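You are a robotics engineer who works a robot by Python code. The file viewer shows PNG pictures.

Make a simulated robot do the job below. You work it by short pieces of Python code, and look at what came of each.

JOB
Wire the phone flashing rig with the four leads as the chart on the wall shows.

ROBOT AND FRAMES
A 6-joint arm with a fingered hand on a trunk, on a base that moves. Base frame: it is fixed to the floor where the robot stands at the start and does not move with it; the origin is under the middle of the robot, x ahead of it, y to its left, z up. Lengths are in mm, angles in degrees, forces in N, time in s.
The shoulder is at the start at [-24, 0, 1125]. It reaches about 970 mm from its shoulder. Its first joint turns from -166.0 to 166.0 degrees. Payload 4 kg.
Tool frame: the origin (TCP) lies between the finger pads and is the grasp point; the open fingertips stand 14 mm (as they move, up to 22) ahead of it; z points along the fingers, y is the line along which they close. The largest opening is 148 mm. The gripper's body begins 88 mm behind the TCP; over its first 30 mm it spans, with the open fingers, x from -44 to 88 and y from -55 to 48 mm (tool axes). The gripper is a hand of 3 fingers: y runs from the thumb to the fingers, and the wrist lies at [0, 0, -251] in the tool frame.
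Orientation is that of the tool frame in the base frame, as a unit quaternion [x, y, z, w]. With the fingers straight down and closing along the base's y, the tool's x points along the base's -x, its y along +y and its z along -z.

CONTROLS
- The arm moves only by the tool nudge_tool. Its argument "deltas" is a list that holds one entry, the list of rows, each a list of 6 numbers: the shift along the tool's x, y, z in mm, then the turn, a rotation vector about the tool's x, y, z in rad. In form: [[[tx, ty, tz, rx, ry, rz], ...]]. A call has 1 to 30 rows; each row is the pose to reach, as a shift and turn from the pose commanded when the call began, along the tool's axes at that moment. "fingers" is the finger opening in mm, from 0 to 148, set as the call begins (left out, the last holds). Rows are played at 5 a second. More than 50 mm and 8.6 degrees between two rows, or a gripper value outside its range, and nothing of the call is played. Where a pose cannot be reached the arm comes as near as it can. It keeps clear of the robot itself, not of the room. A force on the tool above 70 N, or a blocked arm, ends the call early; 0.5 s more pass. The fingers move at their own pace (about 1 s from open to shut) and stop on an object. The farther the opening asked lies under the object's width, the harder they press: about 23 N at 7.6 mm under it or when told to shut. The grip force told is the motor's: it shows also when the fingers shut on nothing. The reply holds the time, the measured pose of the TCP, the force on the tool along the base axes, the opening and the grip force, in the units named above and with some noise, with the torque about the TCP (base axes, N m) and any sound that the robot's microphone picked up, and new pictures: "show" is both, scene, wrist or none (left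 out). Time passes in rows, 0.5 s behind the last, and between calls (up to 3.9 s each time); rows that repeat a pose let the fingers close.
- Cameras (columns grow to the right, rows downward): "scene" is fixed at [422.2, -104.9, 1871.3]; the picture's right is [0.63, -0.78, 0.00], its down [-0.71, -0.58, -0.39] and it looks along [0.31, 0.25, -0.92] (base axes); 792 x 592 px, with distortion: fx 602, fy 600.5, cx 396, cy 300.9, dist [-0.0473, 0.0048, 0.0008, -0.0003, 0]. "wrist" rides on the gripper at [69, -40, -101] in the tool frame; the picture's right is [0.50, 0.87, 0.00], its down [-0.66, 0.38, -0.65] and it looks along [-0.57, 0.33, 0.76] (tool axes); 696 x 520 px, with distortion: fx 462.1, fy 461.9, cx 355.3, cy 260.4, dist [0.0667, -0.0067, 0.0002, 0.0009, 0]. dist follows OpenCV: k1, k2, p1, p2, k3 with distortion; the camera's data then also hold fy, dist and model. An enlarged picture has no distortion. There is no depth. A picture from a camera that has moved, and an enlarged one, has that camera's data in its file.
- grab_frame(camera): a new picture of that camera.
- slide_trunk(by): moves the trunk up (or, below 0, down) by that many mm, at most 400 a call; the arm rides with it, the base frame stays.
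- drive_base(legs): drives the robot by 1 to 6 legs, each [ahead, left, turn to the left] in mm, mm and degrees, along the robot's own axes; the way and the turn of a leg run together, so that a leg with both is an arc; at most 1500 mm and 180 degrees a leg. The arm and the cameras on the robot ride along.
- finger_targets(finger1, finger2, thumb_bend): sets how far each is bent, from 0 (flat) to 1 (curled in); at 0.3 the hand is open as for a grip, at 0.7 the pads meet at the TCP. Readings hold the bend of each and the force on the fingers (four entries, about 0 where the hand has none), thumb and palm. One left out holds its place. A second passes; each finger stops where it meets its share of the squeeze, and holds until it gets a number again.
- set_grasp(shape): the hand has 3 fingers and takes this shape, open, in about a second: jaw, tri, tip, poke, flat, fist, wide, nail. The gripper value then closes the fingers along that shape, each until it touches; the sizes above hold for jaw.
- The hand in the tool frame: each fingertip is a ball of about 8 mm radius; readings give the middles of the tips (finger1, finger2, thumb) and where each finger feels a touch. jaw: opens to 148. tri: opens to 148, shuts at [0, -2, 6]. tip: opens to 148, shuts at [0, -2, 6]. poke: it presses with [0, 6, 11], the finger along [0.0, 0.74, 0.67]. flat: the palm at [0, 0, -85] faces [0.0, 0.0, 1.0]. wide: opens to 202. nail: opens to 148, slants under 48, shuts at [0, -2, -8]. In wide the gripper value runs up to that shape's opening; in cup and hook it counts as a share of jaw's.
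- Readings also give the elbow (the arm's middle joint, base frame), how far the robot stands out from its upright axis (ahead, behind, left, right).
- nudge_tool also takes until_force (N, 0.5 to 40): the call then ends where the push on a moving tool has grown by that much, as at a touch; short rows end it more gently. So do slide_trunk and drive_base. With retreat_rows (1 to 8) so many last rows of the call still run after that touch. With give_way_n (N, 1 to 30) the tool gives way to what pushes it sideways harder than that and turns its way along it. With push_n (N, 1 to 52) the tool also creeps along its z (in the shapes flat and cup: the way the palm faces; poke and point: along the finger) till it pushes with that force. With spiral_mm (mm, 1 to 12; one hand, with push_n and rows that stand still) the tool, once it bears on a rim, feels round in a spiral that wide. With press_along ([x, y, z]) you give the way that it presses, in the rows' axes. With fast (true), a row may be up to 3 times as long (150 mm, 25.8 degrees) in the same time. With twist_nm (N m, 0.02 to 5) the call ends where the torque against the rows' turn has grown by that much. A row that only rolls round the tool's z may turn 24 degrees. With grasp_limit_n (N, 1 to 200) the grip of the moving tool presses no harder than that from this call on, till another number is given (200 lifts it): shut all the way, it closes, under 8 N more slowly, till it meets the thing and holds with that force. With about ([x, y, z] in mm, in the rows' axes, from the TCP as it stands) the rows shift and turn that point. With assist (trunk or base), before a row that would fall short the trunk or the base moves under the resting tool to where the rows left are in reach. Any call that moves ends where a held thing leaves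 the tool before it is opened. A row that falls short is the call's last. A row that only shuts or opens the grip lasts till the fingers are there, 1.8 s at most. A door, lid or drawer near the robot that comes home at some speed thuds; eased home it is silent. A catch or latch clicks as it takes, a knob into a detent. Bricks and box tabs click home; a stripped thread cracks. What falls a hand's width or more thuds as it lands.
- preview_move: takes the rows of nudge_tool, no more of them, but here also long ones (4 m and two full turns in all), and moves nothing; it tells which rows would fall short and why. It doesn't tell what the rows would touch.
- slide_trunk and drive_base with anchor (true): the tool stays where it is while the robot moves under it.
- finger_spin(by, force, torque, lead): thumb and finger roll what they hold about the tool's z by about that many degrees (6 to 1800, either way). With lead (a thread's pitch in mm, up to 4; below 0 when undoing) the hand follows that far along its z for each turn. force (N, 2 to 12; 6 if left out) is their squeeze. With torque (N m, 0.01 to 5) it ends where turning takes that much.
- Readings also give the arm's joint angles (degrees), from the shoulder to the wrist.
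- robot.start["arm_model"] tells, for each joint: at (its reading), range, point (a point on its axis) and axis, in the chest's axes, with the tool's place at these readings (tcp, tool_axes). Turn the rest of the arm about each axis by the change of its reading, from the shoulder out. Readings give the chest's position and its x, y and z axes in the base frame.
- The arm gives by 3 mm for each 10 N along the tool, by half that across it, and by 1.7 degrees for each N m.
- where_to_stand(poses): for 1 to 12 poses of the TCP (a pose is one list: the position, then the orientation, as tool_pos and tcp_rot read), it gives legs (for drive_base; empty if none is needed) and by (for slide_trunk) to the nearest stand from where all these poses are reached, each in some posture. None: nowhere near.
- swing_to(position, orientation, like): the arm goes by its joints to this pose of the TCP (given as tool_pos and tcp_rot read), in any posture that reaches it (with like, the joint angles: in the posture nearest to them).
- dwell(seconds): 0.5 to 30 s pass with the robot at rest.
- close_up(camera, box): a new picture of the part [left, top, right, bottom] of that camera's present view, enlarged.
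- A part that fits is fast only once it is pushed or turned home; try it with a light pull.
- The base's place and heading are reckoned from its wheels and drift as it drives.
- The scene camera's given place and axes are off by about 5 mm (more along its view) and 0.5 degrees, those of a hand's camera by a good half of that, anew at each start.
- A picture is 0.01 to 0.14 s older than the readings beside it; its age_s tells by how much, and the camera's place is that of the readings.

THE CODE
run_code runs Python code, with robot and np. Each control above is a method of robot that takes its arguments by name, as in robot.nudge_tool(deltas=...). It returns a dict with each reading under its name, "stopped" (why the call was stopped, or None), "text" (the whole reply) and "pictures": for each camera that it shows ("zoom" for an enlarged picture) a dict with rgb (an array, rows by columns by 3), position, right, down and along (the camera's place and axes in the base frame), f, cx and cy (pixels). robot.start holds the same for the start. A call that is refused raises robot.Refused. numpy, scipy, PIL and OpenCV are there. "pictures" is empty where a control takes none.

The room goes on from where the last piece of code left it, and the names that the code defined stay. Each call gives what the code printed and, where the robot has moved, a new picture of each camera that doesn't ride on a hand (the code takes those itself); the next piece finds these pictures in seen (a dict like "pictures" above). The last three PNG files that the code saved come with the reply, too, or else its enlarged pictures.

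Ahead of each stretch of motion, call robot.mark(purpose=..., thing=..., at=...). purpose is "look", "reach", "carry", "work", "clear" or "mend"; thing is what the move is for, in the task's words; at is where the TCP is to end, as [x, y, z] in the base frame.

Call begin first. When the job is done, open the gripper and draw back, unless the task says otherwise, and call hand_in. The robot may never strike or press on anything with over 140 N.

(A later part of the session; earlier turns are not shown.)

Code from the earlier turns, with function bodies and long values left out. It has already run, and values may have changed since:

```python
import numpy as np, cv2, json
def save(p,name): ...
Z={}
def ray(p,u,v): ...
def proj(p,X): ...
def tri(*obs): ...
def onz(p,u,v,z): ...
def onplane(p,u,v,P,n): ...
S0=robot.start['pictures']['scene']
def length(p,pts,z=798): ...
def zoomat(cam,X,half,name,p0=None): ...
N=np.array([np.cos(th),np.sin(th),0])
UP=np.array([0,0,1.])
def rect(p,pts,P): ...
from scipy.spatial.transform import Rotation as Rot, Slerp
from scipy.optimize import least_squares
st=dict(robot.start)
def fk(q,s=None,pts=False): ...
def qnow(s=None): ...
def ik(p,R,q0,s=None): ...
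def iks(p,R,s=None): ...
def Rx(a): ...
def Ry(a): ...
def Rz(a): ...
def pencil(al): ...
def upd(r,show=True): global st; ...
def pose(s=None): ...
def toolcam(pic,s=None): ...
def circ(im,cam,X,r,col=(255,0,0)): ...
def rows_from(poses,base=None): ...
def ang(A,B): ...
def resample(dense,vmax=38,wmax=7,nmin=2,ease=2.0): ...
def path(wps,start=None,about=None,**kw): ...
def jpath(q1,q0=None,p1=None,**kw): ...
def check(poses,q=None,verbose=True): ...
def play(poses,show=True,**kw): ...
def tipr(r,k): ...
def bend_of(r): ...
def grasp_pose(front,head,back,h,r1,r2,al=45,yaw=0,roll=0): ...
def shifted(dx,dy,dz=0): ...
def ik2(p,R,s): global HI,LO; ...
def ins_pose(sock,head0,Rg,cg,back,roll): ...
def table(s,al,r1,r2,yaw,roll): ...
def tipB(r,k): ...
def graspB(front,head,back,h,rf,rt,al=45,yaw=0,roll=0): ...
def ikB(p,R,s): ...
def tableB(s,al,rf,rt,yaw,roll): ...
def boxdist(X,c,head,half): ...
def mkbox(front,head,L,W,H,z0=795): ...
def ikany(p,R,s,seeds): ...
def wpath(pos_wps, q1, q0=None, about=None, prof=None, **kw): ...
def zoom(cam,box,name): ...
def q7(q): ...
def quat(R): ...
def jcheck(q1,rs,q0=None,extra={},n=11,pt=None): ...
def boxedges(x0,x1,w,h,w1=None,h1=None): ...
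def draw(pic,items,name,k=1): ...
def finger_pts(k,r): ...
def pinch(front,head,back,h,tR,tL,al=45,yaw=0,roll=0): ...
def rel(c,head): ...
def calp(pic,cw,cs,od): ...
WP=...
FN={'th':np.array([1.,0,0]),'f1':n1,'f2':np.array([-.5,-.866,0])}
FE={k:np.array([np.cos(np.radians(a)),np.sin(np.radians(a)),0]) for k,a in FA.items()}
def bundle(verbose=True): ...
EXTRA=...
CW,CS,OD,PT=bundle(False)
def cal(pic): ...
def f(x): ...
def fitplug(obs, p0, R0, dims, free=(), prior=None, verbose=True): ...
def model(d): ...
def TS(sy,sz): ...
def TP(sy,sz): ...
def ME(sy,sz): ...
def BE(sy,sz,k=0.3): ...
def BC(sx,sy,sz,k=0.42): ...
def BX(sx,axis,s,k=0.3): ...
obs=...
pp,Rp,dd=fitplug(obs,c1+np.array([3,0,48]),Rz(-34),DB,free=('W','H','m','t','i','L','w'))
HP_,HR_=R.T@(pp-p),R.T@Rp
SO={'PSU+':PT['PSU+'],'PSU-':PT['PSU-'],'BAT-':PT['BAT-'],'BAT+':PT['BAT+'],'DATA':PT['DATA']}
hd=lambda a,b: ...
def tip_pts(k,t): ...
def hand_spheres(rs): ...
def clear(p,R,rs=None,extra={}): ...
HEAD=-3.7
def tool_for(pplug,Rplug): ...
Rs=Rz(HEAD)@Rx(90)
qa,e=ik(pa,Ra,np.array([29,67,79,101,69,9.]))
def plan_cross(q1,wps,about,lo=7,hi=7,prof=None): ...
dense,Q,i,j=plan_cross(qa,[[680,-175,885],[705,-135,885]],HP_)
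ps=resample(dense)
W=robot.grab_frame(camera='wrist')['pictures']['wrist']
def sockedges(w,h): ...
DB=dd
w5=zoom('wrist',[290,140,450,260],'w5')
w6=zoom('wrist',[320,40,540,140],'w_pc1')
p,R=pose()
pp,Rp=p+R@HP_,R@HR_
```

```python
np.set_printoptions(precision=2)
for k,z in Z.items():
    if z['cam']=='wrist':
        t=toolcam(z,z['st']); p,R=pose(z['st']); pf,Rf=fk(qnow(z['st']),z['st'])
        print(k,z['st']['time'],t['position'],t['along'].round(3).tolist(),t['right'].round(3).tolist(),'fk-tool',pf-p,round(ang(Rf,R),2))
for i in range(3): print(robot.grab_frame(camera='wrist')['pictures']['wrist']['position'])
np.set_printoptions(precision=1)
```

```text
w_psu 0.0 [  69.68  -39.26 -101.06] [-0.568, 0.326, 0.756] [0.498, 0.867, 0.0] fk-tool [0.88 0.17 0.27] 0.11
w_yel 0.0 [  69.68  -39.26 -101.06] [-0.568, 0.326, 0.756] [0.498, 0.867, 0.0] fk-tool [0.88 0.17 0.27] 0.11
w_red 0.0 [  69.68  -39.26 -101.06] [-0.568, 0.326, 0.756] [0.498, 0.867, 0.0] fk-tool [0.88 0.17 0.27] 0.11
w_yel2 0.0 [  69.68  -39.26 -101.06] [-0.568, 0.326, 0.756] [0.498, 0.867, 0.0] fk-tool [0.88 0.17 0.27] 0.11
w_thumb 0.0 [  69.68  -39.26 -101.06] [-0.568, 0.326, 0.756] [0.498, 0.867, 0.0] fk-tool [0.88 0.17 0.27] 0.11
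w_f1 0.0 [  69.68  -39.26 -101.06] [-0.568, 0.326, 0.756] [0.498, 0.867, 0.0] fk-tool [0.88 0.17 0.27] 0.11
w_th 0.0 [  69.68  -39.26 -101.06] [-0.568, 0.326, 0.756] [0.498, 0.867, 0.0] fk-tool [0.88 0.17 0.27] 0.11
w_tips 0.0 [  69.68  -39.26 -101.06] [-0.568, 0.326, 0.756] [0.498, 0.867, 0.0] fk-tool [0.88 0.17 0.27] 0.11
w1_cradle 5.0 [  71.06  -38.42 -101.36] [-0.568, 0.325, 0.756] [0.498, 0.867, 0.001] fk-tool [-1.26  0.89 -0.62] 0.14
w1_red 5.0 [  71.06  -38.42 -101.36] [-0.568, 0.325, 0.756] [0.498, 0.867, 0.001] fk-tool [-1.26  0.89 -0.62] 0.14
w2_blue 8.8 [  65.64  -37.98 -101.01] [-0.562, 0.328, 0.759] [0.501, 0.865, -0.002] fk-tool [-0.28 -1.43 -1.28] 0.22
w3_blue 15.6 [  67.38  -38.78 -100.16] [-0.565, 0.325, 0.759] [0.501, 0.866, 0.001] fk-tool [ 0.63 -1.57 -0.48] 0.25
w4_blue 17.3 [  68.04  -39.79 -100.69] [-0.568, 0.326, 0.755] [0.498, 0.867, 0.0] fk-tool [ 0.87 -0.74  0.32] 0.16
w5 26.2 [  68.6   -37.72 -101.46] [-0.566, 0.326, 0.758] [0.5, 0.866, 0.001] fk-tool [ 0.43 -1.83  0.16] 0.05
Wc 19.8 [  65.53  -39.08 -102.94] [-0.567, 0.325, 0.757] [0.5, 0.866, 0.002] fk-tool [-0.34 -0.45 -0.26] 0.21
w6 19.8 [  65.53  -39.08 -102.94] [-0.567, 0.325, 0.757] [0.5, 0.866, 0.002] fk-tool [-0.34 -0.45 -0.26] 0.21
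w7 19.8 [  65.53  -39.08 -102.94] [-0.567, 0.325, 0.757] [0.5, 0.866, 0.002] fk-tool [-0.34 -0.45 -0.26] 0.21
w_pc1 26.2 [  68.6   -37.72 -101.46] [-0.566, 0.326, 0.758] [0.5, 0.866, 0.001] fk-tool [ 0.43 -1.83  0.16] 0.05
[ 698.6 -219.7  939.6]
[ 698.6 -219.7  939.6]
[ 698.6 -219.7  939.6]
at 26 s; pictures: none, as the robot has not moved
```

```python
M0=np.c_[[.5,.866,0],[-.656,.379,-.653],[-.566,.327,.757]]; u_,_,v_=np.linalg.svd(M0); M0=u_@v_; m0=np.array([69.,-40,-101])
CAMPOS={}
for k,z in Z.items():
    if z['cam']=='wrist': CAMPOS[z['st']['time']]=z
def toolest(s):
    p,R=pose(s); pf,Rf=fk(qnow(s),s); ps_=[p,p,pf]; Rs_=[R,Rf]
    z=CAMPOS.get(s['time'])
    if z is not None:
        Rc=np.c_[z['right'],z['down'],z['along']]@M0.T; ps_.append(z['position']-R@m0); Rs_.append(Rc)
    return np.mean(ps_,0),Rot.from_matrix(Rs_).mean().as_matrix()
OFF={}
def station(s,off=None,od=None):
    key=s['time']
    if key not in TE: TE[key]=toolest(s)
    p,R=TE[key]; o=(OFF if off is None else off).get(key)
    if o is not None: p=p+o[:3]; R=Rot.from_rotvec(np.radians(o[3:])).as_matrix()@R
    od=OD if od is None else od
    if key<4: Q=Rz(od[2]); p=Q@p+np.array([od[0],od[1],0]); R=Q@R
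    return p,R
TE={}
def mount(cw): return m0+M0@cw[:3],M0@Rot.from_rotvec(np.radians(cw[3:])).as_matrix()
def calp(pic,cw,cs,od,off=None):
    o=dict(pic)
    if pic['cam']=='wrist':
        p,R=station(pic['st'],off,od); m,M=mount(cw); pos=p+R@m; M=R@M
    else:
        M=np.c_[pic['right'],pic['down'],pic['along']]; pos=np.array(pic['position'])+M@cs[:3]; M=M@Rot.from_rotvec(np.radians(cs[3:])).as_matrix()
    o['position']=pos; o['right'],o['down'],o['along']=M.T; return o
def zoom(cam,box,name):
    r=robot.close_up(camera=cam,box=box); p=r['pictures']['zoom']; save(p,name+'.png'); p['cam']=cam; p['st']=st; Z[name]=p
    if cam=='wrist' and st['time'] not in CAMPOS: CAMPOS[st['time']]=p; TE.pop(st['time'],None)
    return p
S0['cam']='scene'; S0['st']=robot.start
# the earlier scene zoom 's4' was overwritten: drop what relied on it
WP['p2a']=[o for o in WP['p2a'] if o[0]!='s4']; WP['p2b']=[o for o in WP['p2b'] if o[0]!='s4']
Z['w6_old']=None; del Z['w6_old']
s4old=dict(robot.close_up(camera='scene',box=[480,450,560,520])['pictures']['zoom']); s4old['cam']='scene'; s4old['st']=Z['Wc']['st']; Z['s4old']=s4old
HP=[('th',9,[('w6',497,151,1),('s4old',313,78,1)]),('f1',9.7,[('w7',498,127,1),('s4old',441,284,-1)]),('f1',9,[('w7',106,221,1),('s4old',318,299,-1)])]
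WP['PC']=[('s_pc',553.5,417),('w_pc1',563.5,266)]; WP['PHONE']=[('s_pc',266.5,176),('w_pc1',269,291.5)]; WP['AUX']=[('fronts2',133,108),('w_pc1',75,309)]
WP['sp4']=[('s_pc',207,297),('w_pc1',463,482)]
Z['w_pl1']=Z['w5']
HPT={'tipc':[('w_pl1',452.5,90),('s_pc1',416,254)]}
def bundle(verbose=True):
    names=list(WP); X0=[tri(*[(cal(Z[k]),u,v) for k,u,v in WP[n]])[0] for n in names]
    keys=sorted({Z[k]['st']['time'] for n in names for k,_,_ in WP[n] if Z[k]['cam']=='wrist'}|{Z[o[0]]['st']['time'] for h in HP for o in h[2]})
    x0=np.r_[np.zeros(15),np.ravel(X0),np.ravel([[40,-15]]*len(HP)),np.zeros(6*len(keys))]
    o=15+3*len(names); o2=o+2*len(HP)
    def f(x,rep=False):
        cw,cs,od=x[:6],x[6:12],x[12:15]; res=[cw/np.array([2.5,2.5,5,.3,.3,.3]),cs/np.array([5,5,10,.5,.5,.5]),od/np.array([3,3,.3])]
        off=dict(zip(keys,x[o2:].reshape(-1,6))); res.append((x[o2:].reshape(-1,6)/np.array([.6,.6,.6,.08,.08,.08])).ravel())
        C={}
        def cam(k):
            if k not in C: C[k]=calp(Z[k],cw,cs,od,off)
            return C[k]
        for i,n in enumerate(names):
            X=x[15+3*i:18+3*i]; rr=[]
            for k,u,v in WP[n]:
                c=cam(k); d=(X-c['position'])@c['along']; sig=0.3 if Z[k]['cam']=='scene' else 0.25+d*0.0004
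                e=(proj(c,X)-[u,v])*d/c['f']; res.append(e/sig); rr.append(e.round(1).tolist())
            if rep: print(n,X.round(1),rr)
        for i,(fn,hw,obs) in enumerate(HP):
            rr=[]
            for k,u,v,sg in obs:
                p,R=station(Z[k]['st'],off,od); X=p+R@(FE[fn]*x[o+2*i]+UP*x[o+2*i+1]+FN[fn]*hw*sg)
                c=cam(k); d=(X-c['position'])@c['along']; e=(proj(c,X)-[u,v])*d/c['f']; res.append(e/0.3); rr.append(e.round(1).tolist())
            if rep: print(fn,x[o+2*i:o+2*i+2].round(1),rr)
        c=cam('Wc'); p,R=station(Z['Wc']['st'],off,od)
        for rz,u in [((45,-41),360.5),((28,-10),359)]:
            X=p+R@(FE['f2']*rz[0]+UP*rz[1]); res.append([(proj(c,X)[0]-u)/1.5])
        for g in EXTRA: res.append(np.atleast_1d(g(dict(zip(names,x[15:15+3*len(names)].reshape(-1,3))))))
        return np.concatenate(res)
    s=least_squares(f,x0,x_scale='jac')
    if verbose: f(s.x,True)
    cov=np.linalg.inv(s.jac.T@s.jac); np.set_printoptions(precision=2)
    print('wrist',s.x[:6],np.sqrt(np.diag(cov))[:6]); print('scene',s.x[6:12],np.sqrt(np.diag(cov))[6:12]); print('odo',s.x[12:15],'cost',s.cost); print(keys,s.x[o2:].reshape(-1,6)); np.set_printoptions(precision=1)
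    OFF.update(dict(zip(keys,s.x[o2:].reshape(-1,6))))
    return s.x[:6],s.x[6:12],s.x[12:15],dict(zip(names,s.x[15:15+3*len(names)].reshape(-1,3)))
EXTRA=[lambda P:[(P[k][2]-P['sp1'][2])/0.2 for k in('sp2','sp3','sp4')]+[(P[k][2]-P['sp1'][2]-15)/0.4 for k in('p2a','p2b')]+[(P['sp1'][2]-800)/1.0],
       lambda P:[(P[k][2]-P['BSI'][2])/0.2 for k in('GND','PSU+','PSU-','BAT-','BAT+','DATA','PC','PHONE','AUX')]]
CW,CS,OD,PT=bundle()
```

```text
redfar [577.5 318.6 804.3] [[0.0, 0.0], [-0.0, 0.0], [0.1, -0.0]]
rednear [537.6 312.  804.3] [[0.0, -0.0], [-0.0, 0.1], [0.1, -0.2]]
redfart [585.3 271.4 804.7] [[-0.1, -0.1], [-0.1, -0.1], [-0.1, -0.1]]
redneart [545.5 264.8 804.9] [[-0.1, -0.1], [-0.0, -0.2], [-0.2, 0.1]]
sp1 [517.4 315.8 800. ] [[-0.0, 0.0], [-0.2, -0.0], [0.2, 0.1]]
sp2 [633.2 284.9 800. ] [[0.0, 0.0], [0.1, 0.1]]
sp3 [651.7 272.2 800. ] [[0.0, 0.1], [0.1, 0.3]]
GND [805.9 341.1 841.6] [[-0.0, 0.0], [-0.1, 0.1]]
PSU+ [802.9 297.4 841.6] [[0.0, 0.0], [0.1, 0.0]]
PSU- [800.1 253.5 841.6] [[0.0, 0.0], [0.1, 0.1]]
BAT- [795.1 185.6 841.6] [[0.1, -0.0], [0.1, -0.2], [0.1, 0.0]]
BSI [792.7 143.7 841.6] [[-0.0, -0.0], [-0.0, -0.3], [-0.1, 0.2]]
BAT+ [789.9 102.  841.6] [[-0.0, -0.1], [-0.0, -0.1]]
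DATA [786.5  54.1 841.6] [[-0.0, 0.0], [-0.0, 0.0]]
p2a [ 640.  -222.4  814.9] [[-0.1, 0.1], [-0.1, -0.1], [0.1, -0.1], [0.1, 0.1]]
p2b [ 636.4 -227.7  815. ] [[0.2, -0.1], [0.1, 0.2], [-0.0, 0.1], [-0.1, -0.1]]
PC [ 775.3 -114.5  841.6] [[-0.1, 0.1], [-0.0, -0.1]]
PHONE [778.5 -66.6 841.6] [[-0.0, 0.1], [-0.0, -0.1]]
AUX [781.4 -18.8 841.6] [[0.1, -0.1], [-0.0, 0.2]]
sp4 [773.6 -68.6 800. ] [[-0.1, 0.0], [0.1, -0.1]]
th [ 40.  -15.8] [[0.1, 0.2], [0.2, -0.4]]
f1 [ 30.3 -40.8] [[0.1, -0.2], [-0.2, 0.1]]
f1 [ -2.3 -33.9] [[0.0, 0.1], [0.0, 0.3]]
wrist [-1.41  1.51  0.39 -0.18  0.27  0.05] [0.4  0.85 1.15 0.13 0.12 0.13]
scene [-1.88 -0.49  6.53  0.07 -0.14  0.12] [3.92 3.74 2.49 0.2  0.19 0.13]
odo [-0.01 -0.2   0.03] cost 8.100177096117454
[0.0, 5.0, 8.8, 15.6, 17.3, 19.8, 26.2] [[-0.   -0.01 -0.14  0.02  0.02  0.  ]
 [ 0.01  0.03  0.15 -0.   -0.02  0.01]
 [-0.24  0.07  0.    0.    0.   -0.  ]
 [ 0.07 -0.04  0.02 -0.   -0.   -0.  ]
 [ 0.01 -0.01 -0.02  0.   -0.    0.  ]
 [-0.28  0.11 -0.11 -0.    0.02  0.01]
 [ 0.44 -0.18  0.13 -0.01 -0.01  0.  ]]
at 26 s; pictures: 104_zoom.png
```

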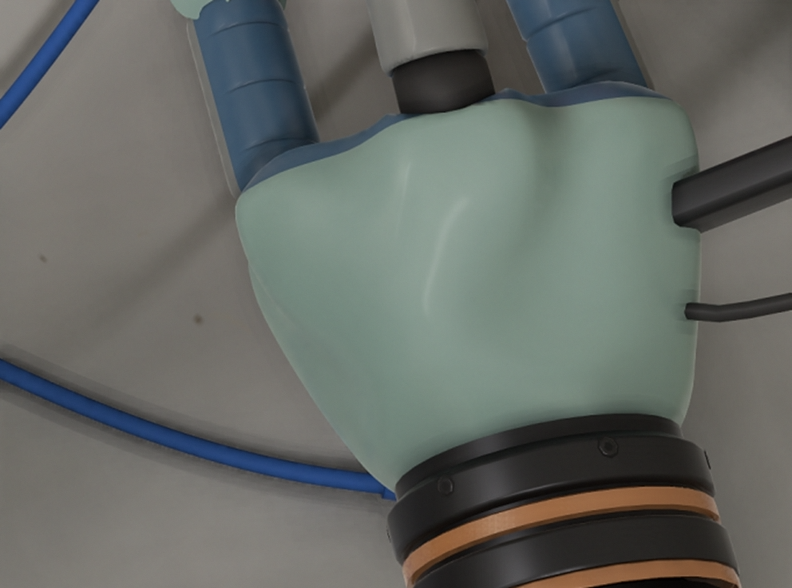

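```python
for k in ['PSU+','PSU-','BAT-','BAT+','DATA','PC','PHONE']: SO[k]=PT[k]
SZ=841.6; SO['USB2']=onz(cal(Z['s_usb2']),417,302,SZ); print(SO['USB2'])
def tp(): return station(st)
zoomat('scene',pp,14,'s5',cal(S0))
cw=cal(Z['w_pl1']); cs=cal(Z['s5'])
obsw=[(cw,)+o[1:] for o in obs[:18]]
p,R=tp()
def midprior(p_,R_,d):
    m=p+R@(np.array(st['fingertips'][1])+np.array(st['fingertips'][2]))/2; return [(R_.T@(m-p_))[1]/0.7]
pp,Rp,dd=fitplug(obsw,p+R@HP_,R@HR_,DB,free=('W','H','m','t','i','w','h'),prior=midprior)
draw(cw,[(model(dd),pp,Rp)],'o.png'); draw(cs,[(model(dd),pp,Rp)],'o2.png')
```

```text
[ 767.  -238.   841.6]
res [-0.1  0.4 -0.3 -0.5  1.5 -0.7 -2.2 -0.1 -0.4 -0.7  0.1  0.6 -1.2 -0.3
 -0.1  0.7 -0.5  0.3 -0.4  0.3  0.1  0.   0.4 -0.2  0.1  0.5  0.1 -0.
  0.  -0.   0.4 -0.3] 
sd [0.3 1.1 0.7 1.7 0.8 0.7 0.3 0.7 0.2 0.1 0.1 0.2 0.5] 
p [ 729.2 -112.4  866.8] yaw,pitch,roll [-4.2  0.2 88.7] {'W': 7.67, 'H': 15.86, 'm': 8.63, 't': 2.03, 'i': 1.02, 'w': 4.03, 'h': 12.42}
at 26 s; pictures: s5.png, o.png, o2.png
```

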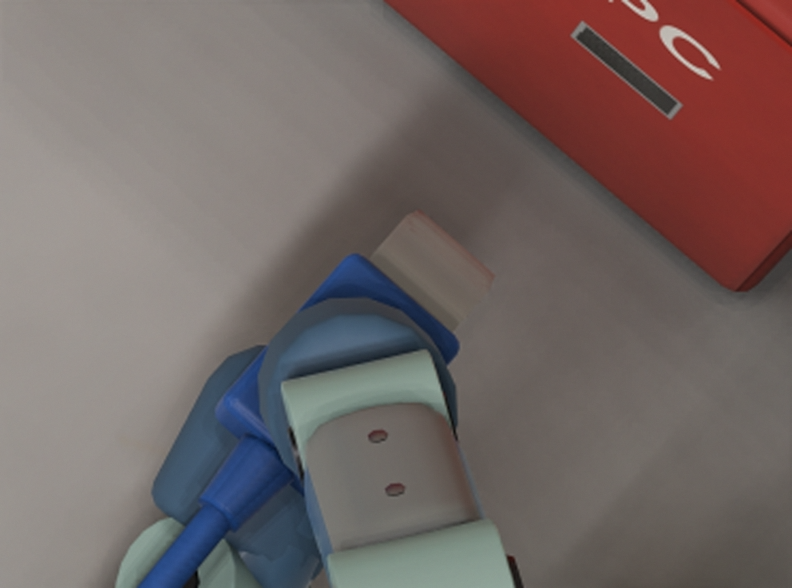

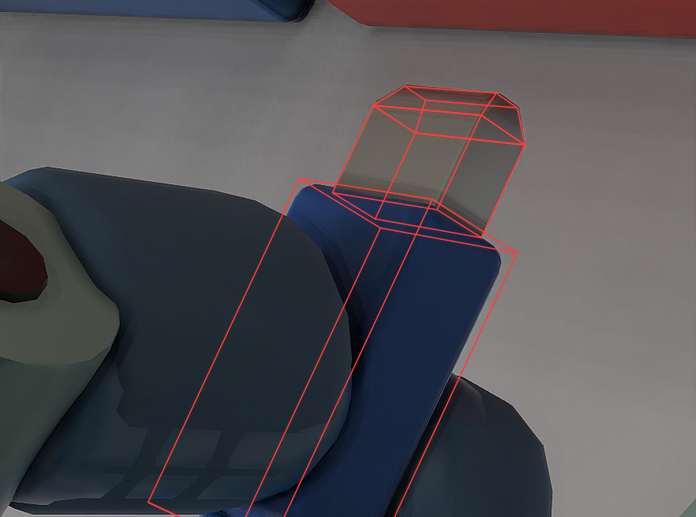

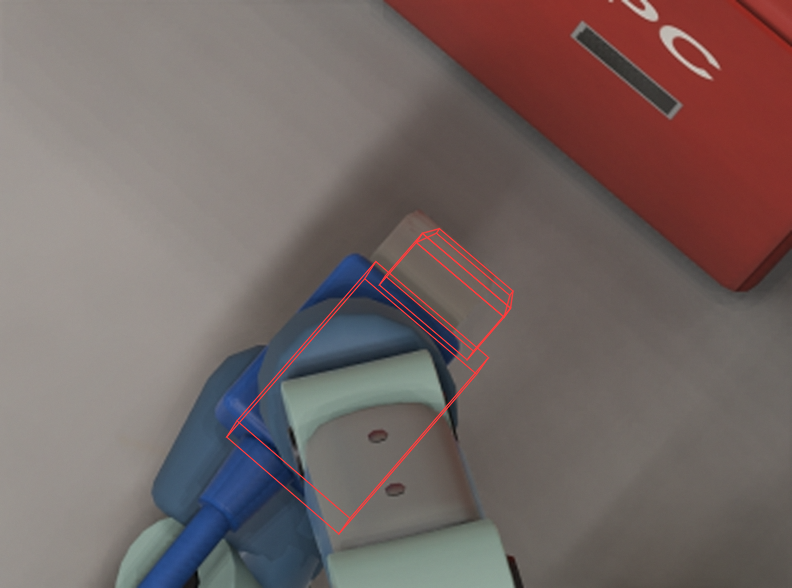

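```python
obss=[(cs,'ln',ME(1,-1),(373,255),.15),(cs,'ln',ME(1,-1),(400,224),.15),(cs,'ln',ME(1,1),(458,327),.15),(cs,'ln',ME(1,1),(485,295),.15),
 (cs,'pt',TP(1,-1),(416,211),.2),(cs,'pt',TP(1,1),(494,277),.2),(cs,'ln',BE(1,-1),(345,259),.15),(cs,'ln',BE(1,-1),(219,404),.15),(cs,'ln',BX(1,'z',1),(372,262),.15),(cs,'ln',BX(1,'z',1),(455,335),.15),
 (cs,'pt',lambda d:(-d['L']-10,0,0),(218,514),.4)]
pp,Rp,dd=fitplug(obsw+obss,pp,Rp,DB,free=('W','H','m','t','i','w','h','L'))
draw(cw,[(model(dd),pp,Rp)],'o.png'); draw(cs,[(model(dd),pp,Rp)],'o2.png')
DB=dd; HP_,HR_=R.T@(pp-p),R.T@Rp
print('tips in plug frame',[(HR_.T@(np.array(t)-HP_)).round(1) for t in st['fingertips']])
print(clear(*tool_for(SO['PC'],Rs)))
```

```text
res [ 0.6  0.2 -0.9 -0.4  1.4 -0.6 -3.   0.5 -0.1  0.8 -0.4  0.9 -1.  -0.9
  0.6  1.  -0.7  0.9 -0.   0.1  0.2 -0.5  0.3 -0.1  1.3  1.3 -0.6 -0.9
  2.7 -0.2  0.1 -2.   0.4  0.2  0.1  1.   0.3  0.9  0.2  0.9  0.2 -0.1
 -0.1  0.1  0.3 -1.3] 
sd [0.1 0.1 0.1 0.6 0.3 0.4 0.2 0.2 0.1 0.1 0.1 0.1 0.1 0.4] 
p [ 730.  -109.7  864.9] yaw,pitch,roll [-4.1  0.4 89.6] {'W': 7.74, 'H': 16.26, 'm': 8.75, 't': 1.96, 'i': 0.92, 'w': 4.12, 'h': 12.26, 'L': 23.16}
tips in plug frame [array([-57.3,  19.9,  27.1]), array([-15.4,  -8.2,   0.8]), array([-15.6,  11.5,   4. ])]
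{'table': [(10.9, 'f2mid0.0'), (10.9, 'f2prox1.0'), (15.4, 'f2dist0.0'), (17.4, 'body-95')], 'flasher': (5.6, 'f2dist1.0'), 'comp': (6.4, 'f1mid0.0')}
at 26 s; pictures: o.png, o2.png
```

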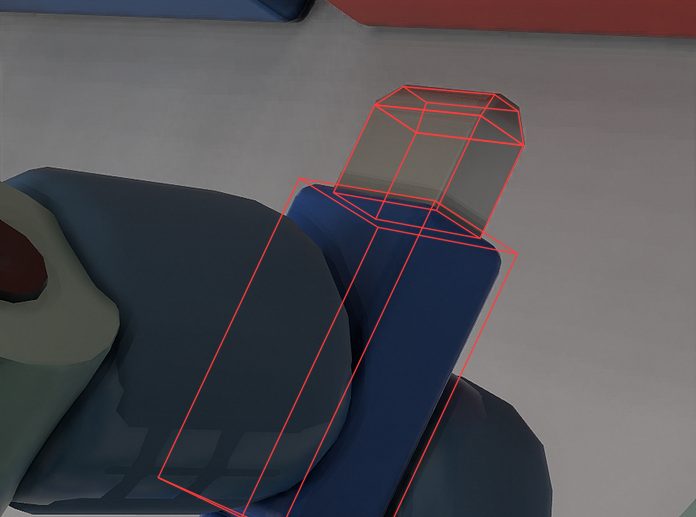

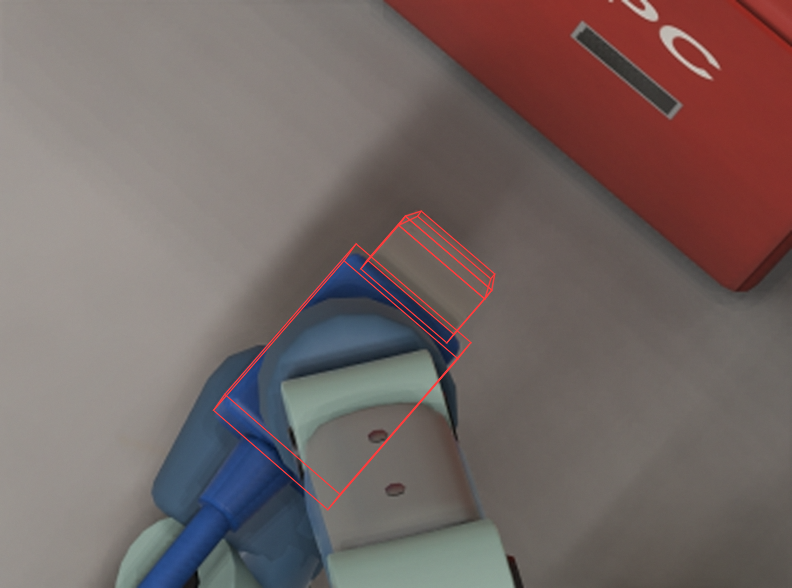

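```python
_path=path
def path(wps,start=None,**kw): return _path(wps,start=start or tp(),**kw)
def play(poses,show=True,**kw):
    r=None
    for i in range(0,len(poses),30):
        r=upd(robot.nudge_tool(deltas=[rows_from(poses[i:i+30],tp())],**kw),show)
        if r['stopped']: break
    return r
HEAD=-3.65; N=Rz(HEAD)[:,0]; T=Rz(HEAD)[:,1]; Rs=Rz(HEAD)@Rx(90)
r=play(path([tool_for(SO['PC']-N*26+UP*3,Rs),tool_for(SO['PC']-N*13.75,Rs)],vmax=10))
def look_ins(name,half=16,wbox=[320,100,500,235]):
    w=zoom('wrist',wbox,'wi'); s=zoomat('scene',SO[name]-N*8,half,'si',cal(S0))
    p,R=tp(); pp,Rp=p+R@HP_,R@HR_
    print('plug rel. socket (fwd,left,up)',Rz(-HEAD)@(pp-SO[name]),Rot.from_matrix(Rp).as_euler('ZYX',degrees=True))
    it=[(MODEL,pp,Rp),(SOCK,SO[name],Rz(HEAD))]
    draw(cal(w),it,'o.png'); draw(cal(s),it,'o2.png')
MODEL=model(DB)[12:]; SOCK=sockedges(14.4,6.4)
look_ins('PC')
```

```text
t 27.8 pos [745.7, -117.8, 846.6] F [0.8, -0.3, -0.1] M [0.02, -0.03, -0.01] stopped None
  q [30.4, 69.5, 0.0, 75.1, 96.6, 78.0, 18.8] bend [1.0, 0.68, 0.69] tips [[-18.1, -10.2, -45.3], [-5.3, 11.3, 5.8], [0.1, -6.8, -0.6]] ff [0.0, 12.4, 0.0, 0.0, 12.2, 0.1] w 33.9
   {'touch': [None, [-4.4, 6.6, 4.5], [-2.3, -1.6, 4.6]], "joints allow a turn about the tool's z of": [150.0, -190.0]}
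plug rel. socket (fwd,left,up) [-14.8   0.2  -0.2] [-3.5  0.1 90. ]
at 28 s; pictures: scene, si.png, o.png, o2.png
```

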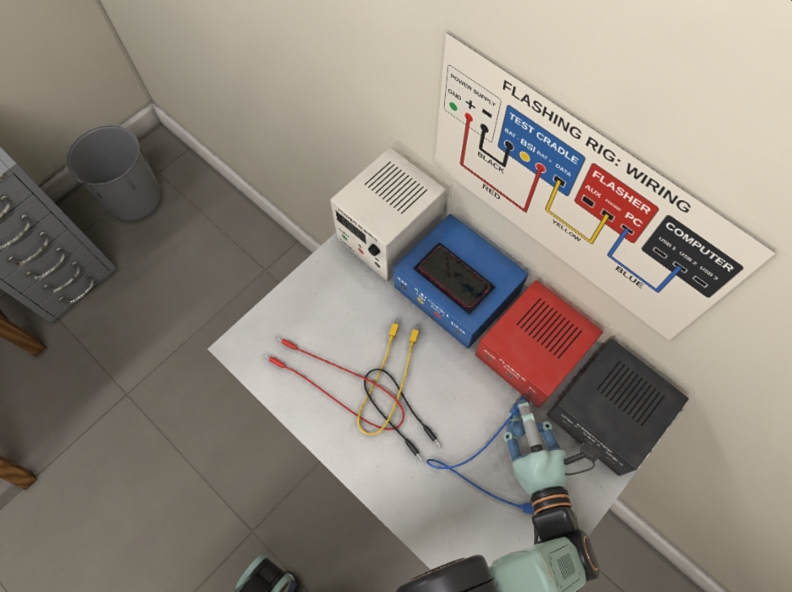

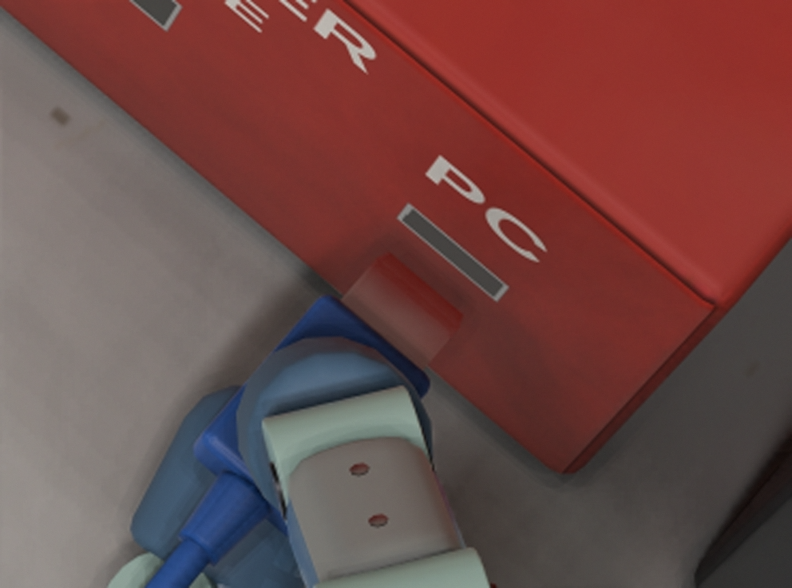

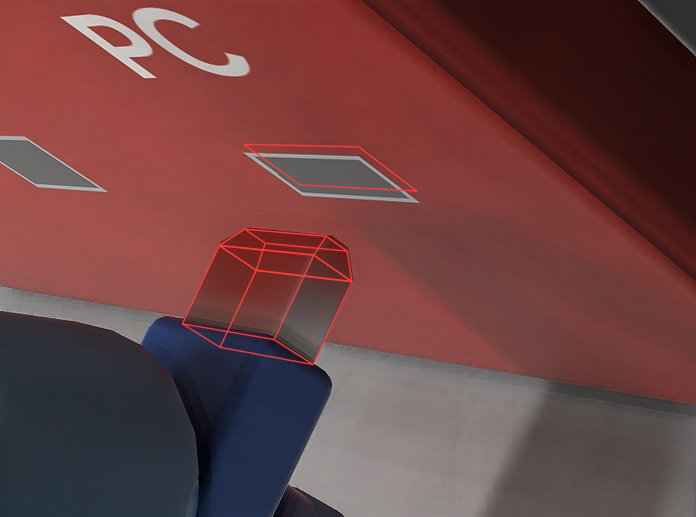

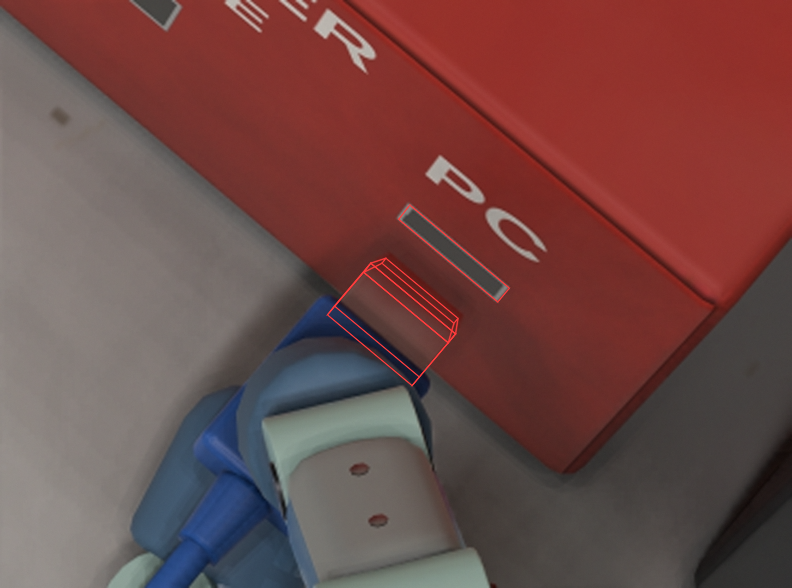

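```python
def fix_station(wobs,sobs):
    # wobs: (pic, world point, uv) seen by the wrist camera; sobs: (pic, point in tool frame, uv) seen by the scene camera
    key=st['time']
    def f(x):
        off={key:np.r_[x,0,0,0]}; res=list(x/1.2); p,R=station(st,off)
        for pic,X,uv in wobs:
            c=calp(pic,CW,CS,OD,off); d=(X-c['position'])@c['along']; res+=list((proj(c,X)-uv)*d/c['f']/0.15)
        for pic,x_,uv in sobs:
            c=cal(pic); X=p+R@x_; d=(X-c['position'])@c['along']; res+=list((proj(c,X)-uv)*d/c['f']/0.25)
        return np.array(res)
    s=least_squares(f,np.zeros(3)); OFF[key]=np.r_[s.x,0,0,0]; print('station offset',s.x.round(2).tolist(),s.fun.round(1))
def plug_now():
    p,R=tp(); return p+R@HP_,R@HR_
def prel(name):
    pp,Rp=plug_now(); print('plug rel. socket (fwd,left,up)',Rz(-HEAD)@(pp-SO[name]),Rot.from_matrix(Rp).as_euler('ZYX',degrees=True))
fix_station([(Z['wi'],SO['PC'],(331,177.5))],[(Z['si'],HP_+HR_@np.array(TP(1,-1)(DB)),(389,254)),(Z['si'],HP_+HR_@np.array(TP(1,1)(DB)),(463,318))])
prel('PC')
robot.mark(purpose='work',thing='blue plug into flasher PC',at=[float(x) for x in tool_for(SO['PC'],Rs)[0]])
ps=[tool_for(SO['PC']+N*d,Rs) for d in [-12,-10,-8.5,-7,-5.5,-4,-2.5,-1,0.5]]
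r=play(ps,until_force=8); print(r['text'])
look_ins('PC')
```

```text
station offset [0.33, -0.28, 0.88] [ 0.3 -0.2  0.7  0.1 -0.6  0.7  0.5 -0.1 -1.3]
plug rel. socket (fwd,left,up) [-14.4  -0.1   0.7] [-3.5  0.1 90. ]
t 30.2 pos [756.5, -118.5, 847.0] F [-1.9, 0.2, 0.7] M [-0.02, 0.0, 0.01] stopped stopped in row 9: the force on the tool changed by as much as was asked; the commanded pose now lies on the row's line, as far along as the tool got
  q [30.0, 70.5, 0.0, 72.3, 96.5, 77.5, 20.5] bend [1.0, 0.68, 0.69] tips [[-18.1, -10.2, -45.3], [-5.3, 11.3, 5.8], [0.1, -6.8, -0.6]] ff [0.1, 12.7, 0.1, 0.0, 12.5, 0.0] w 33.9
   {'touch': [None, [-4.8, 6.9, 4.0], [-2.1, -1.4, 3.9]], "joints allow a turn about the tool's z of": [150.0, -190.0], 'stopped in row 9': "the force on the tool changed by as much as was asked; the commanded pose now lies on the row's line, as far along as the tool got"}
time: 30.2
tool_pos: [756.5, -118.5, 847.0]
tcp_rot: [0.745, -0.205, 0.282, -0.569]
ft_force: [-1.9, 0.2, 0.7]
wrist_torque: [-0.02, 0.0, 0.01]
gripper_width: 33.9
finger_force: 12.6
shape: fingers
bend: [1.0, 0.68, 0.69]
finger forces: [0.1, 12.7, 0.1, 0.0, 12.5, 0.0]
fingertips: [[-18.1, -10.2, -45.3], [-5.3, 11.3, 5.8], [0.1, -6.8, -0.6]]
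touch: [-, [-4.8, 6.9, 4.0], [-2.1, -1.4, 3.9]]
joint angles: [30.0, 70.5, 0.0, 72.3, 96.5, 77.5, 20.5]
elbow: [418.9, -183.3, 1171.5]
joints allow a turn about the tool's z of: [150.0, -190.0]
trunk travel left (down, up): [-275.0, 42.0]
robot x, y, heading: [121.2, 0.2, 0.2]
stands out: [650.0, 278.0, 347.0, 368.0]
chest position: [64.6, -1.3, 1129.2]
chest axes: [[0.9913, 0.0016, -0.132], [-0.0017, 1.0, 0.0], [0.132, 0.0002, 0.9913]]
stopped in row 9: the force on the tool changed by as much as was asked; the commanded pose now lies on the row's line, as far along as the tool got
plug rel. socket (fwd,left,up) [-3.9  0.  -0.2] [-3.6  0.1 89.9]
at 30 s; pictures: scene, si.png, o.png, o2.png
```

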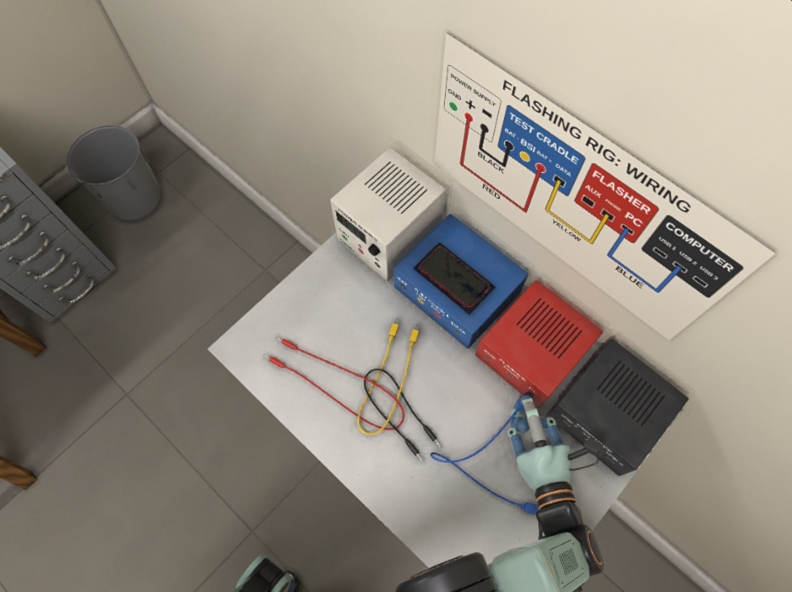

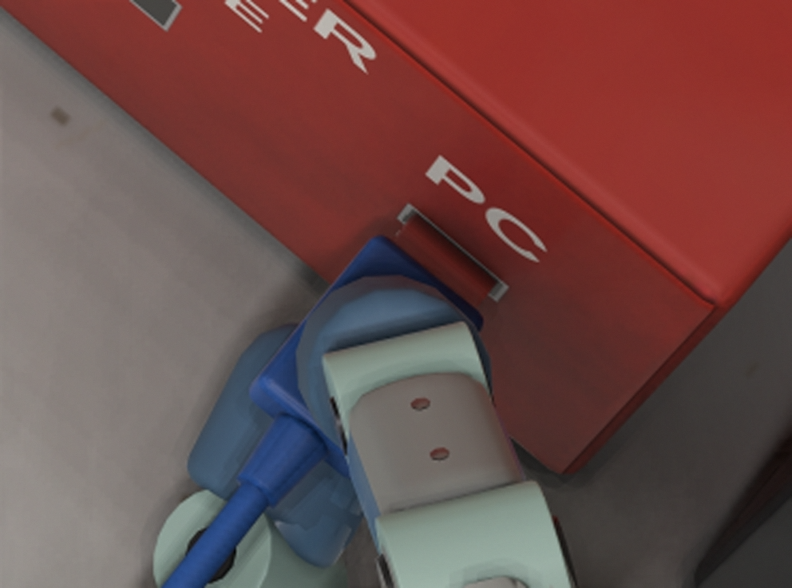

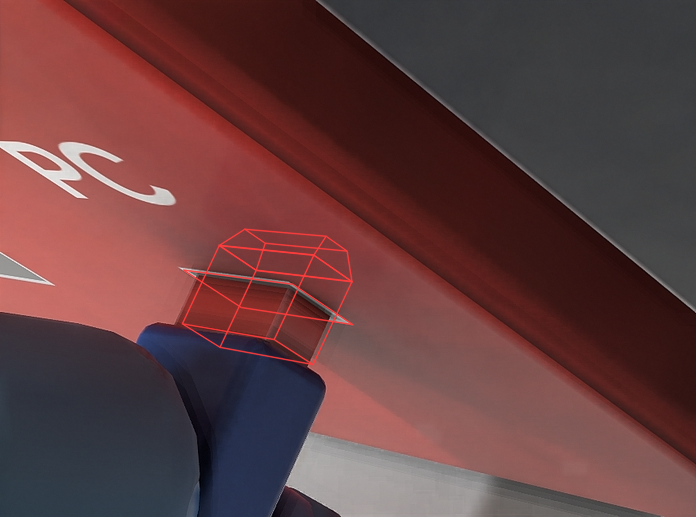

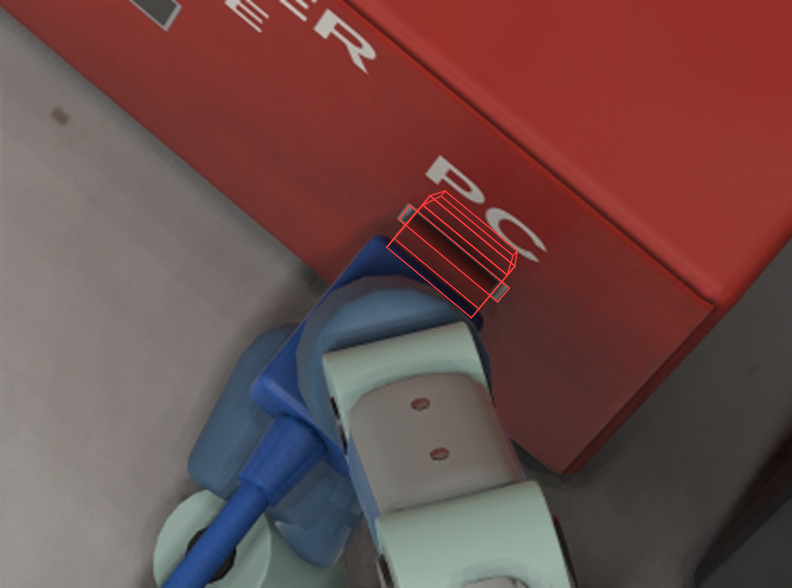

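```python
p,R=tp()
r=play([(p+N*d,R) for d in np.arange(1,10.1,1)],until_force=16); print(r['text'])
look_ins('PC')
```

```text
t 32.4 pos [762.7, -118.8, 846.7] F [-12.1, 1.0, 1.1] M [0.01, 0.05, 0.07] stopped None
  q [29.8, 71.3, 0.0, 70.2, 96.2, 77.3, 22.0] bend [1.0, 0.68, 0.69] tips [[-18.1, -10.2, -45.3], [-5.6, 11.2, 6.6], [0.1, -6.8, -0.6]] ff [0.1, 13.0, 0.0, 0.0, 13.4, 0.1] w 33.8
   {'touch': [None, [-4.7, 6.7, 4.9], [-3.2, -1.1, 3.6]], "joints allow a turn about the tool's z of": [150.0, -190.0], 'heard': 'snap'}
time: 32.4
tool_pos: [762.7, -118.8, 846.7]
tcp_rot: [0.745, -0.206, 0.28, -0.569]
ft_force: [-12.1, 1.0, 1.1]
wrist_torque: [0.01, 0.05, 0.07]
gripper_width: 33.8
finger_force: 13.5
shape: fingers
bend: [1.0, 0.68, 0.69]
finger forces: [0.1, 13.0, 0.0, 0.0, 13.4, 0.1]
fingertips: [[-18.1, -10.2, -45.3], [-5.6, 11.2, 6.6], [0.1, -6.8, -0.6]]
touch: [-, [-4.7, 6.7, 4.9], [-3.2, -1.1, 3.6]]
joint angles: [29.8, 71.3, 0.0, 70.2, 96.2, 77.3, 22.0]
elbow: [421.3, -181.4, 1165.4]
joints allow a turn about the tool's z of: [150.0, -190.0]
trunk travel left (down, up): [-275.0, 42.0]
robot x, y, heading: [121.1, 0.2, 0.2]
stands out: [656.0, 279.0, 347.0, 370.0]
chest position: [64.4, 0.5, 1129.3]
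chest axes: [[0.9914, 0.0016, -0.1312], [-0.0016, 1.0, 0.0], [0.1312, 0.0002, 0.9914]]
heard: snap
plug rel. socket (fwd,left,up) [ 2.3  0.  -0.1] [-3.5  0.2 90. ]
at 32 s; pictures: scene, si.png, o.png, o2.png
```

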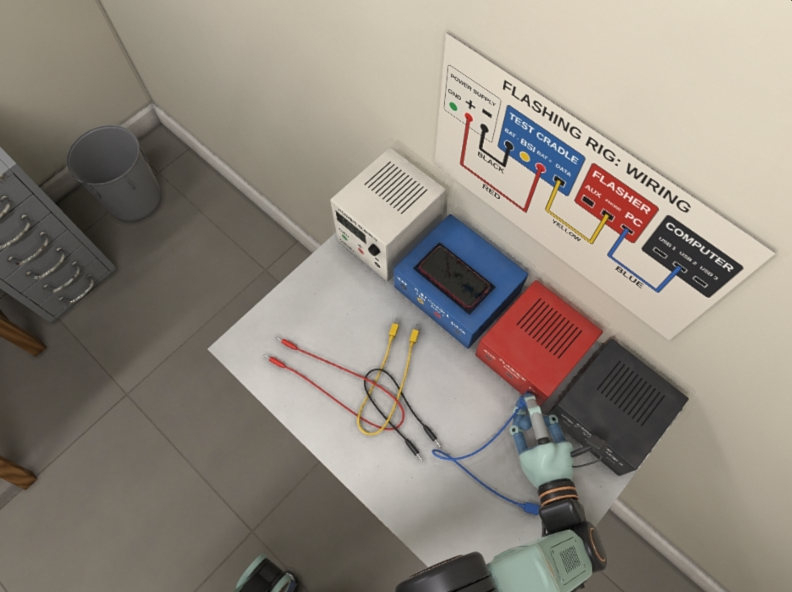

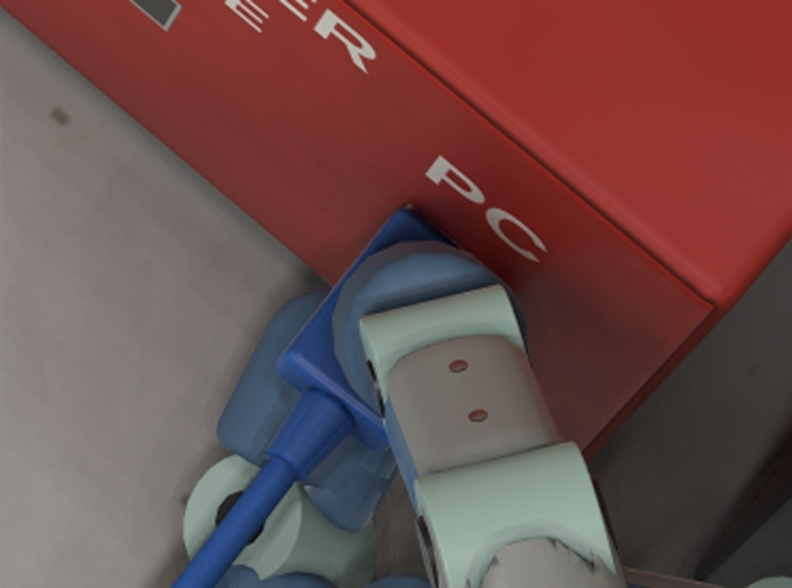

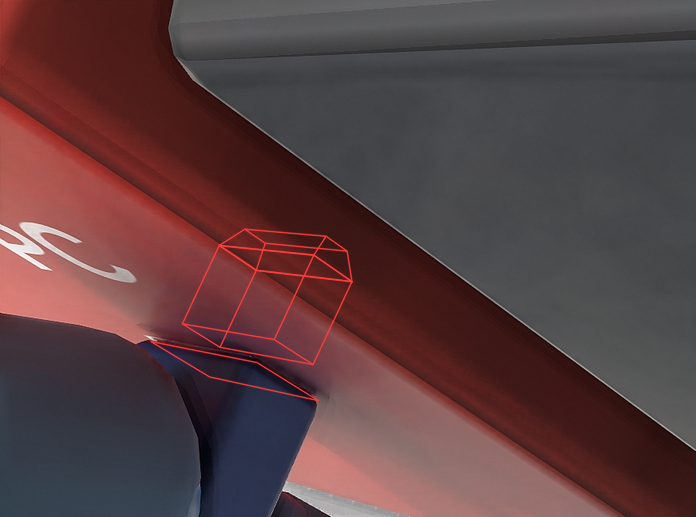

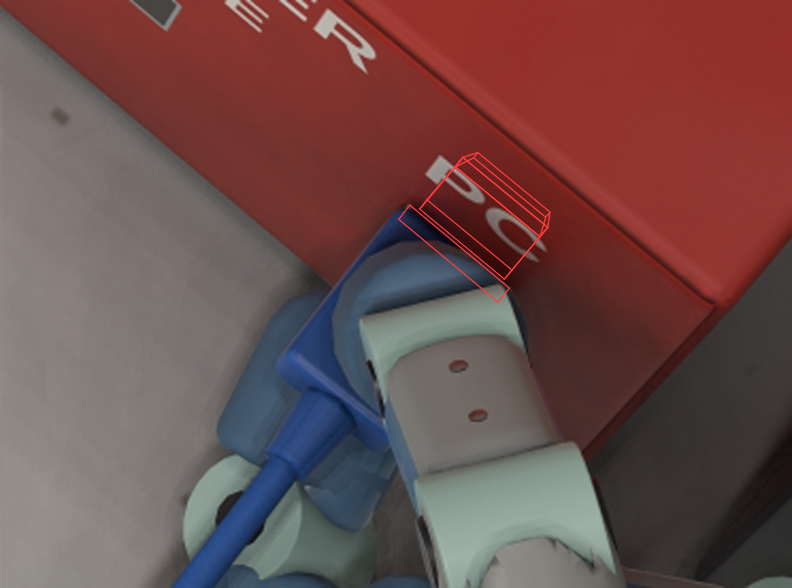

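```python
p,R=tp()
r=play([(p-N*d,R) for d in [2,4,5.5,6.3,6.3,6.3]])
look_ins('PC')
```

```text
t 33.7 pos [762.1, -118.3, 845.7] F [1.2, -0.8, 1.7] M [0.01, -0.03, -0.01] stopped None
  q [29.8, 71.0, 0.0, 71.1, 96.6, 77.3, 21.2] bend [1.0, 0.68, 0.69] tips [[-18.1, -10.2, -45.3], [-6.1, 10.5, 6.3], [0.1, -6.8, -0.6]] ff [0.0, 12.6, 0.1, 0.0, 14.0, 0.0] w 33.7
   {'mean force': [0.39, -1.16, 1.31], 'touch': [None, [-5.3, 7.1, 4.4], [-3.4, -2.2, 4.0]], "joints allow a turn about the tool's z of": [150.0, -190.0]}
plug rel. socket (fwd,left,up) [ 0.9  0.4 -1.1] [-3.7  0.  90. ]
at 34 s; pictures: scene, si.png, o.png, o2.png
```

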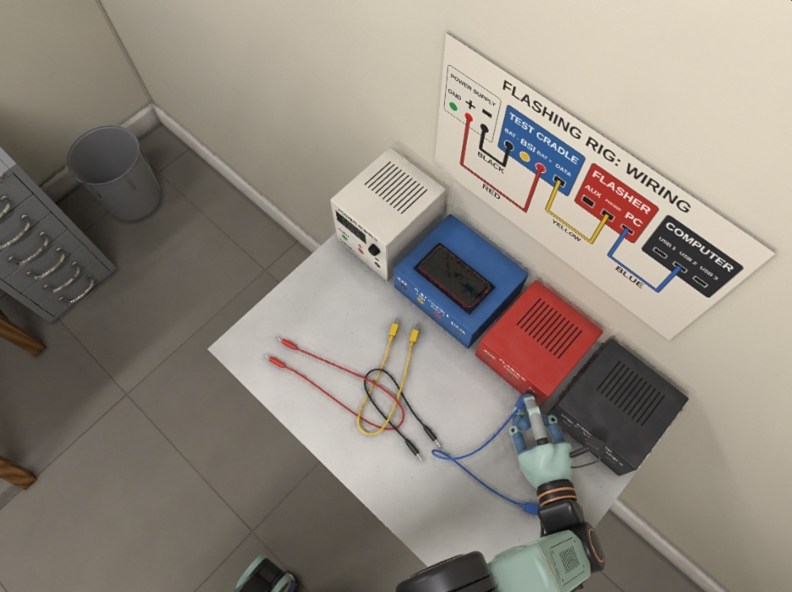

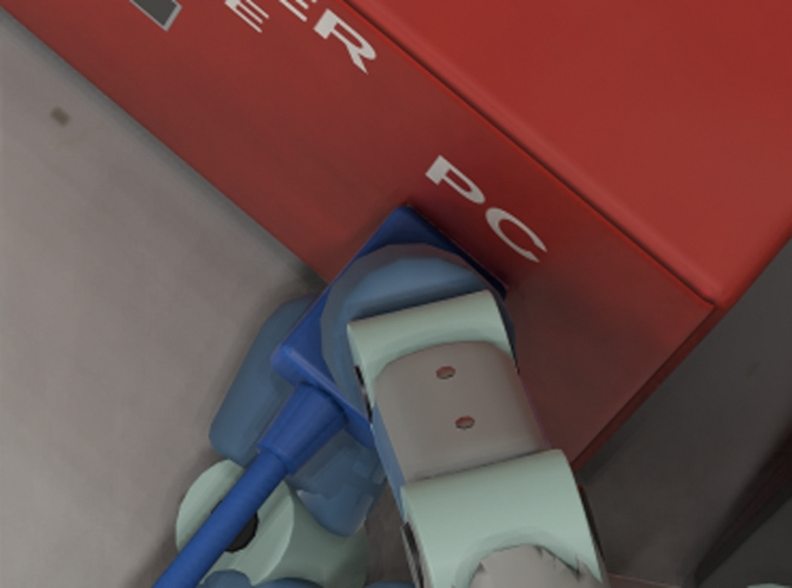

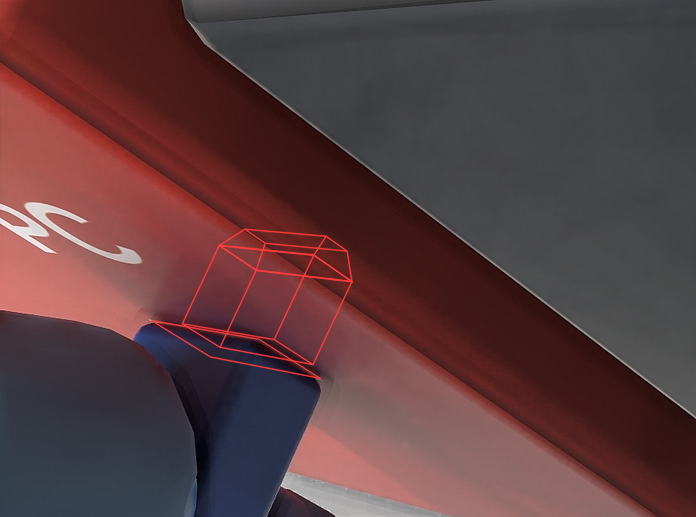

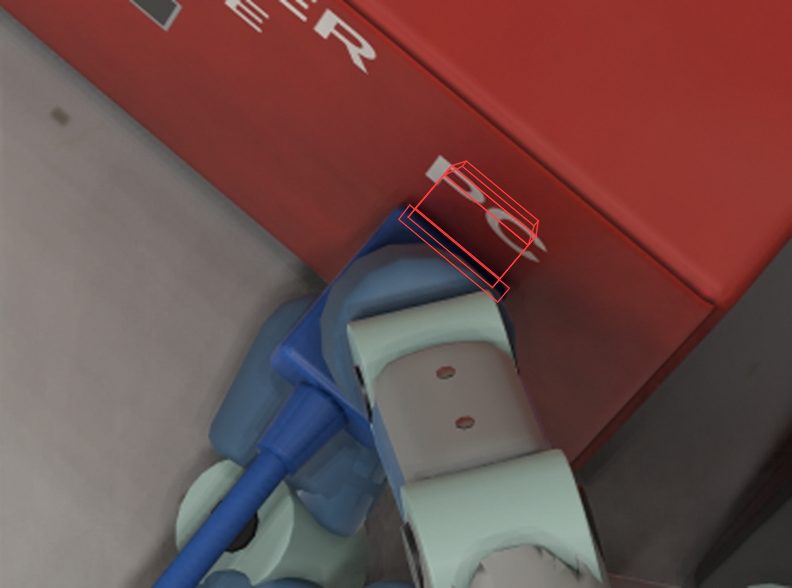

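```python
p,R=tp()
r=play([(p-N*d,R) for d in [0.8,1.5,1.5,1.5]])
look_ins('PC')
```

```text
t 34.6 pos [760.9, -117.1, 846.2] F [4.2, -0.9, 0.8] M [-0.01, -0.02, -0.06] stopped None
  q [29.8, 70.8, 0.0, 71.5, 96.7, 77.3, 20.9] bend [1.0, 0.68, 0.69] tips [[-18.1, -10.2, -45.3], [-5.5, 11.1, 5.6], [0.1, -6.8, -0.6]] ff [0.0, 12.9, 0.0, 0.0, 13.7, 0.0] w 33.9
   {'mean force': [3.57, -0.99, 0.6], 'touch': [None, [-4.5, 6.8, 5.1], [-2.0, -2.3, 4.3]], "joints allow a turn about the tool's z of": [150.0, -190.0]}
plug rel. socket (fwd,left,up) [ 0.4  1.  -0.8] [-3.7  0.  89.9]
at 35 s; pictures: scene, si.png, o.png, o2.png
```

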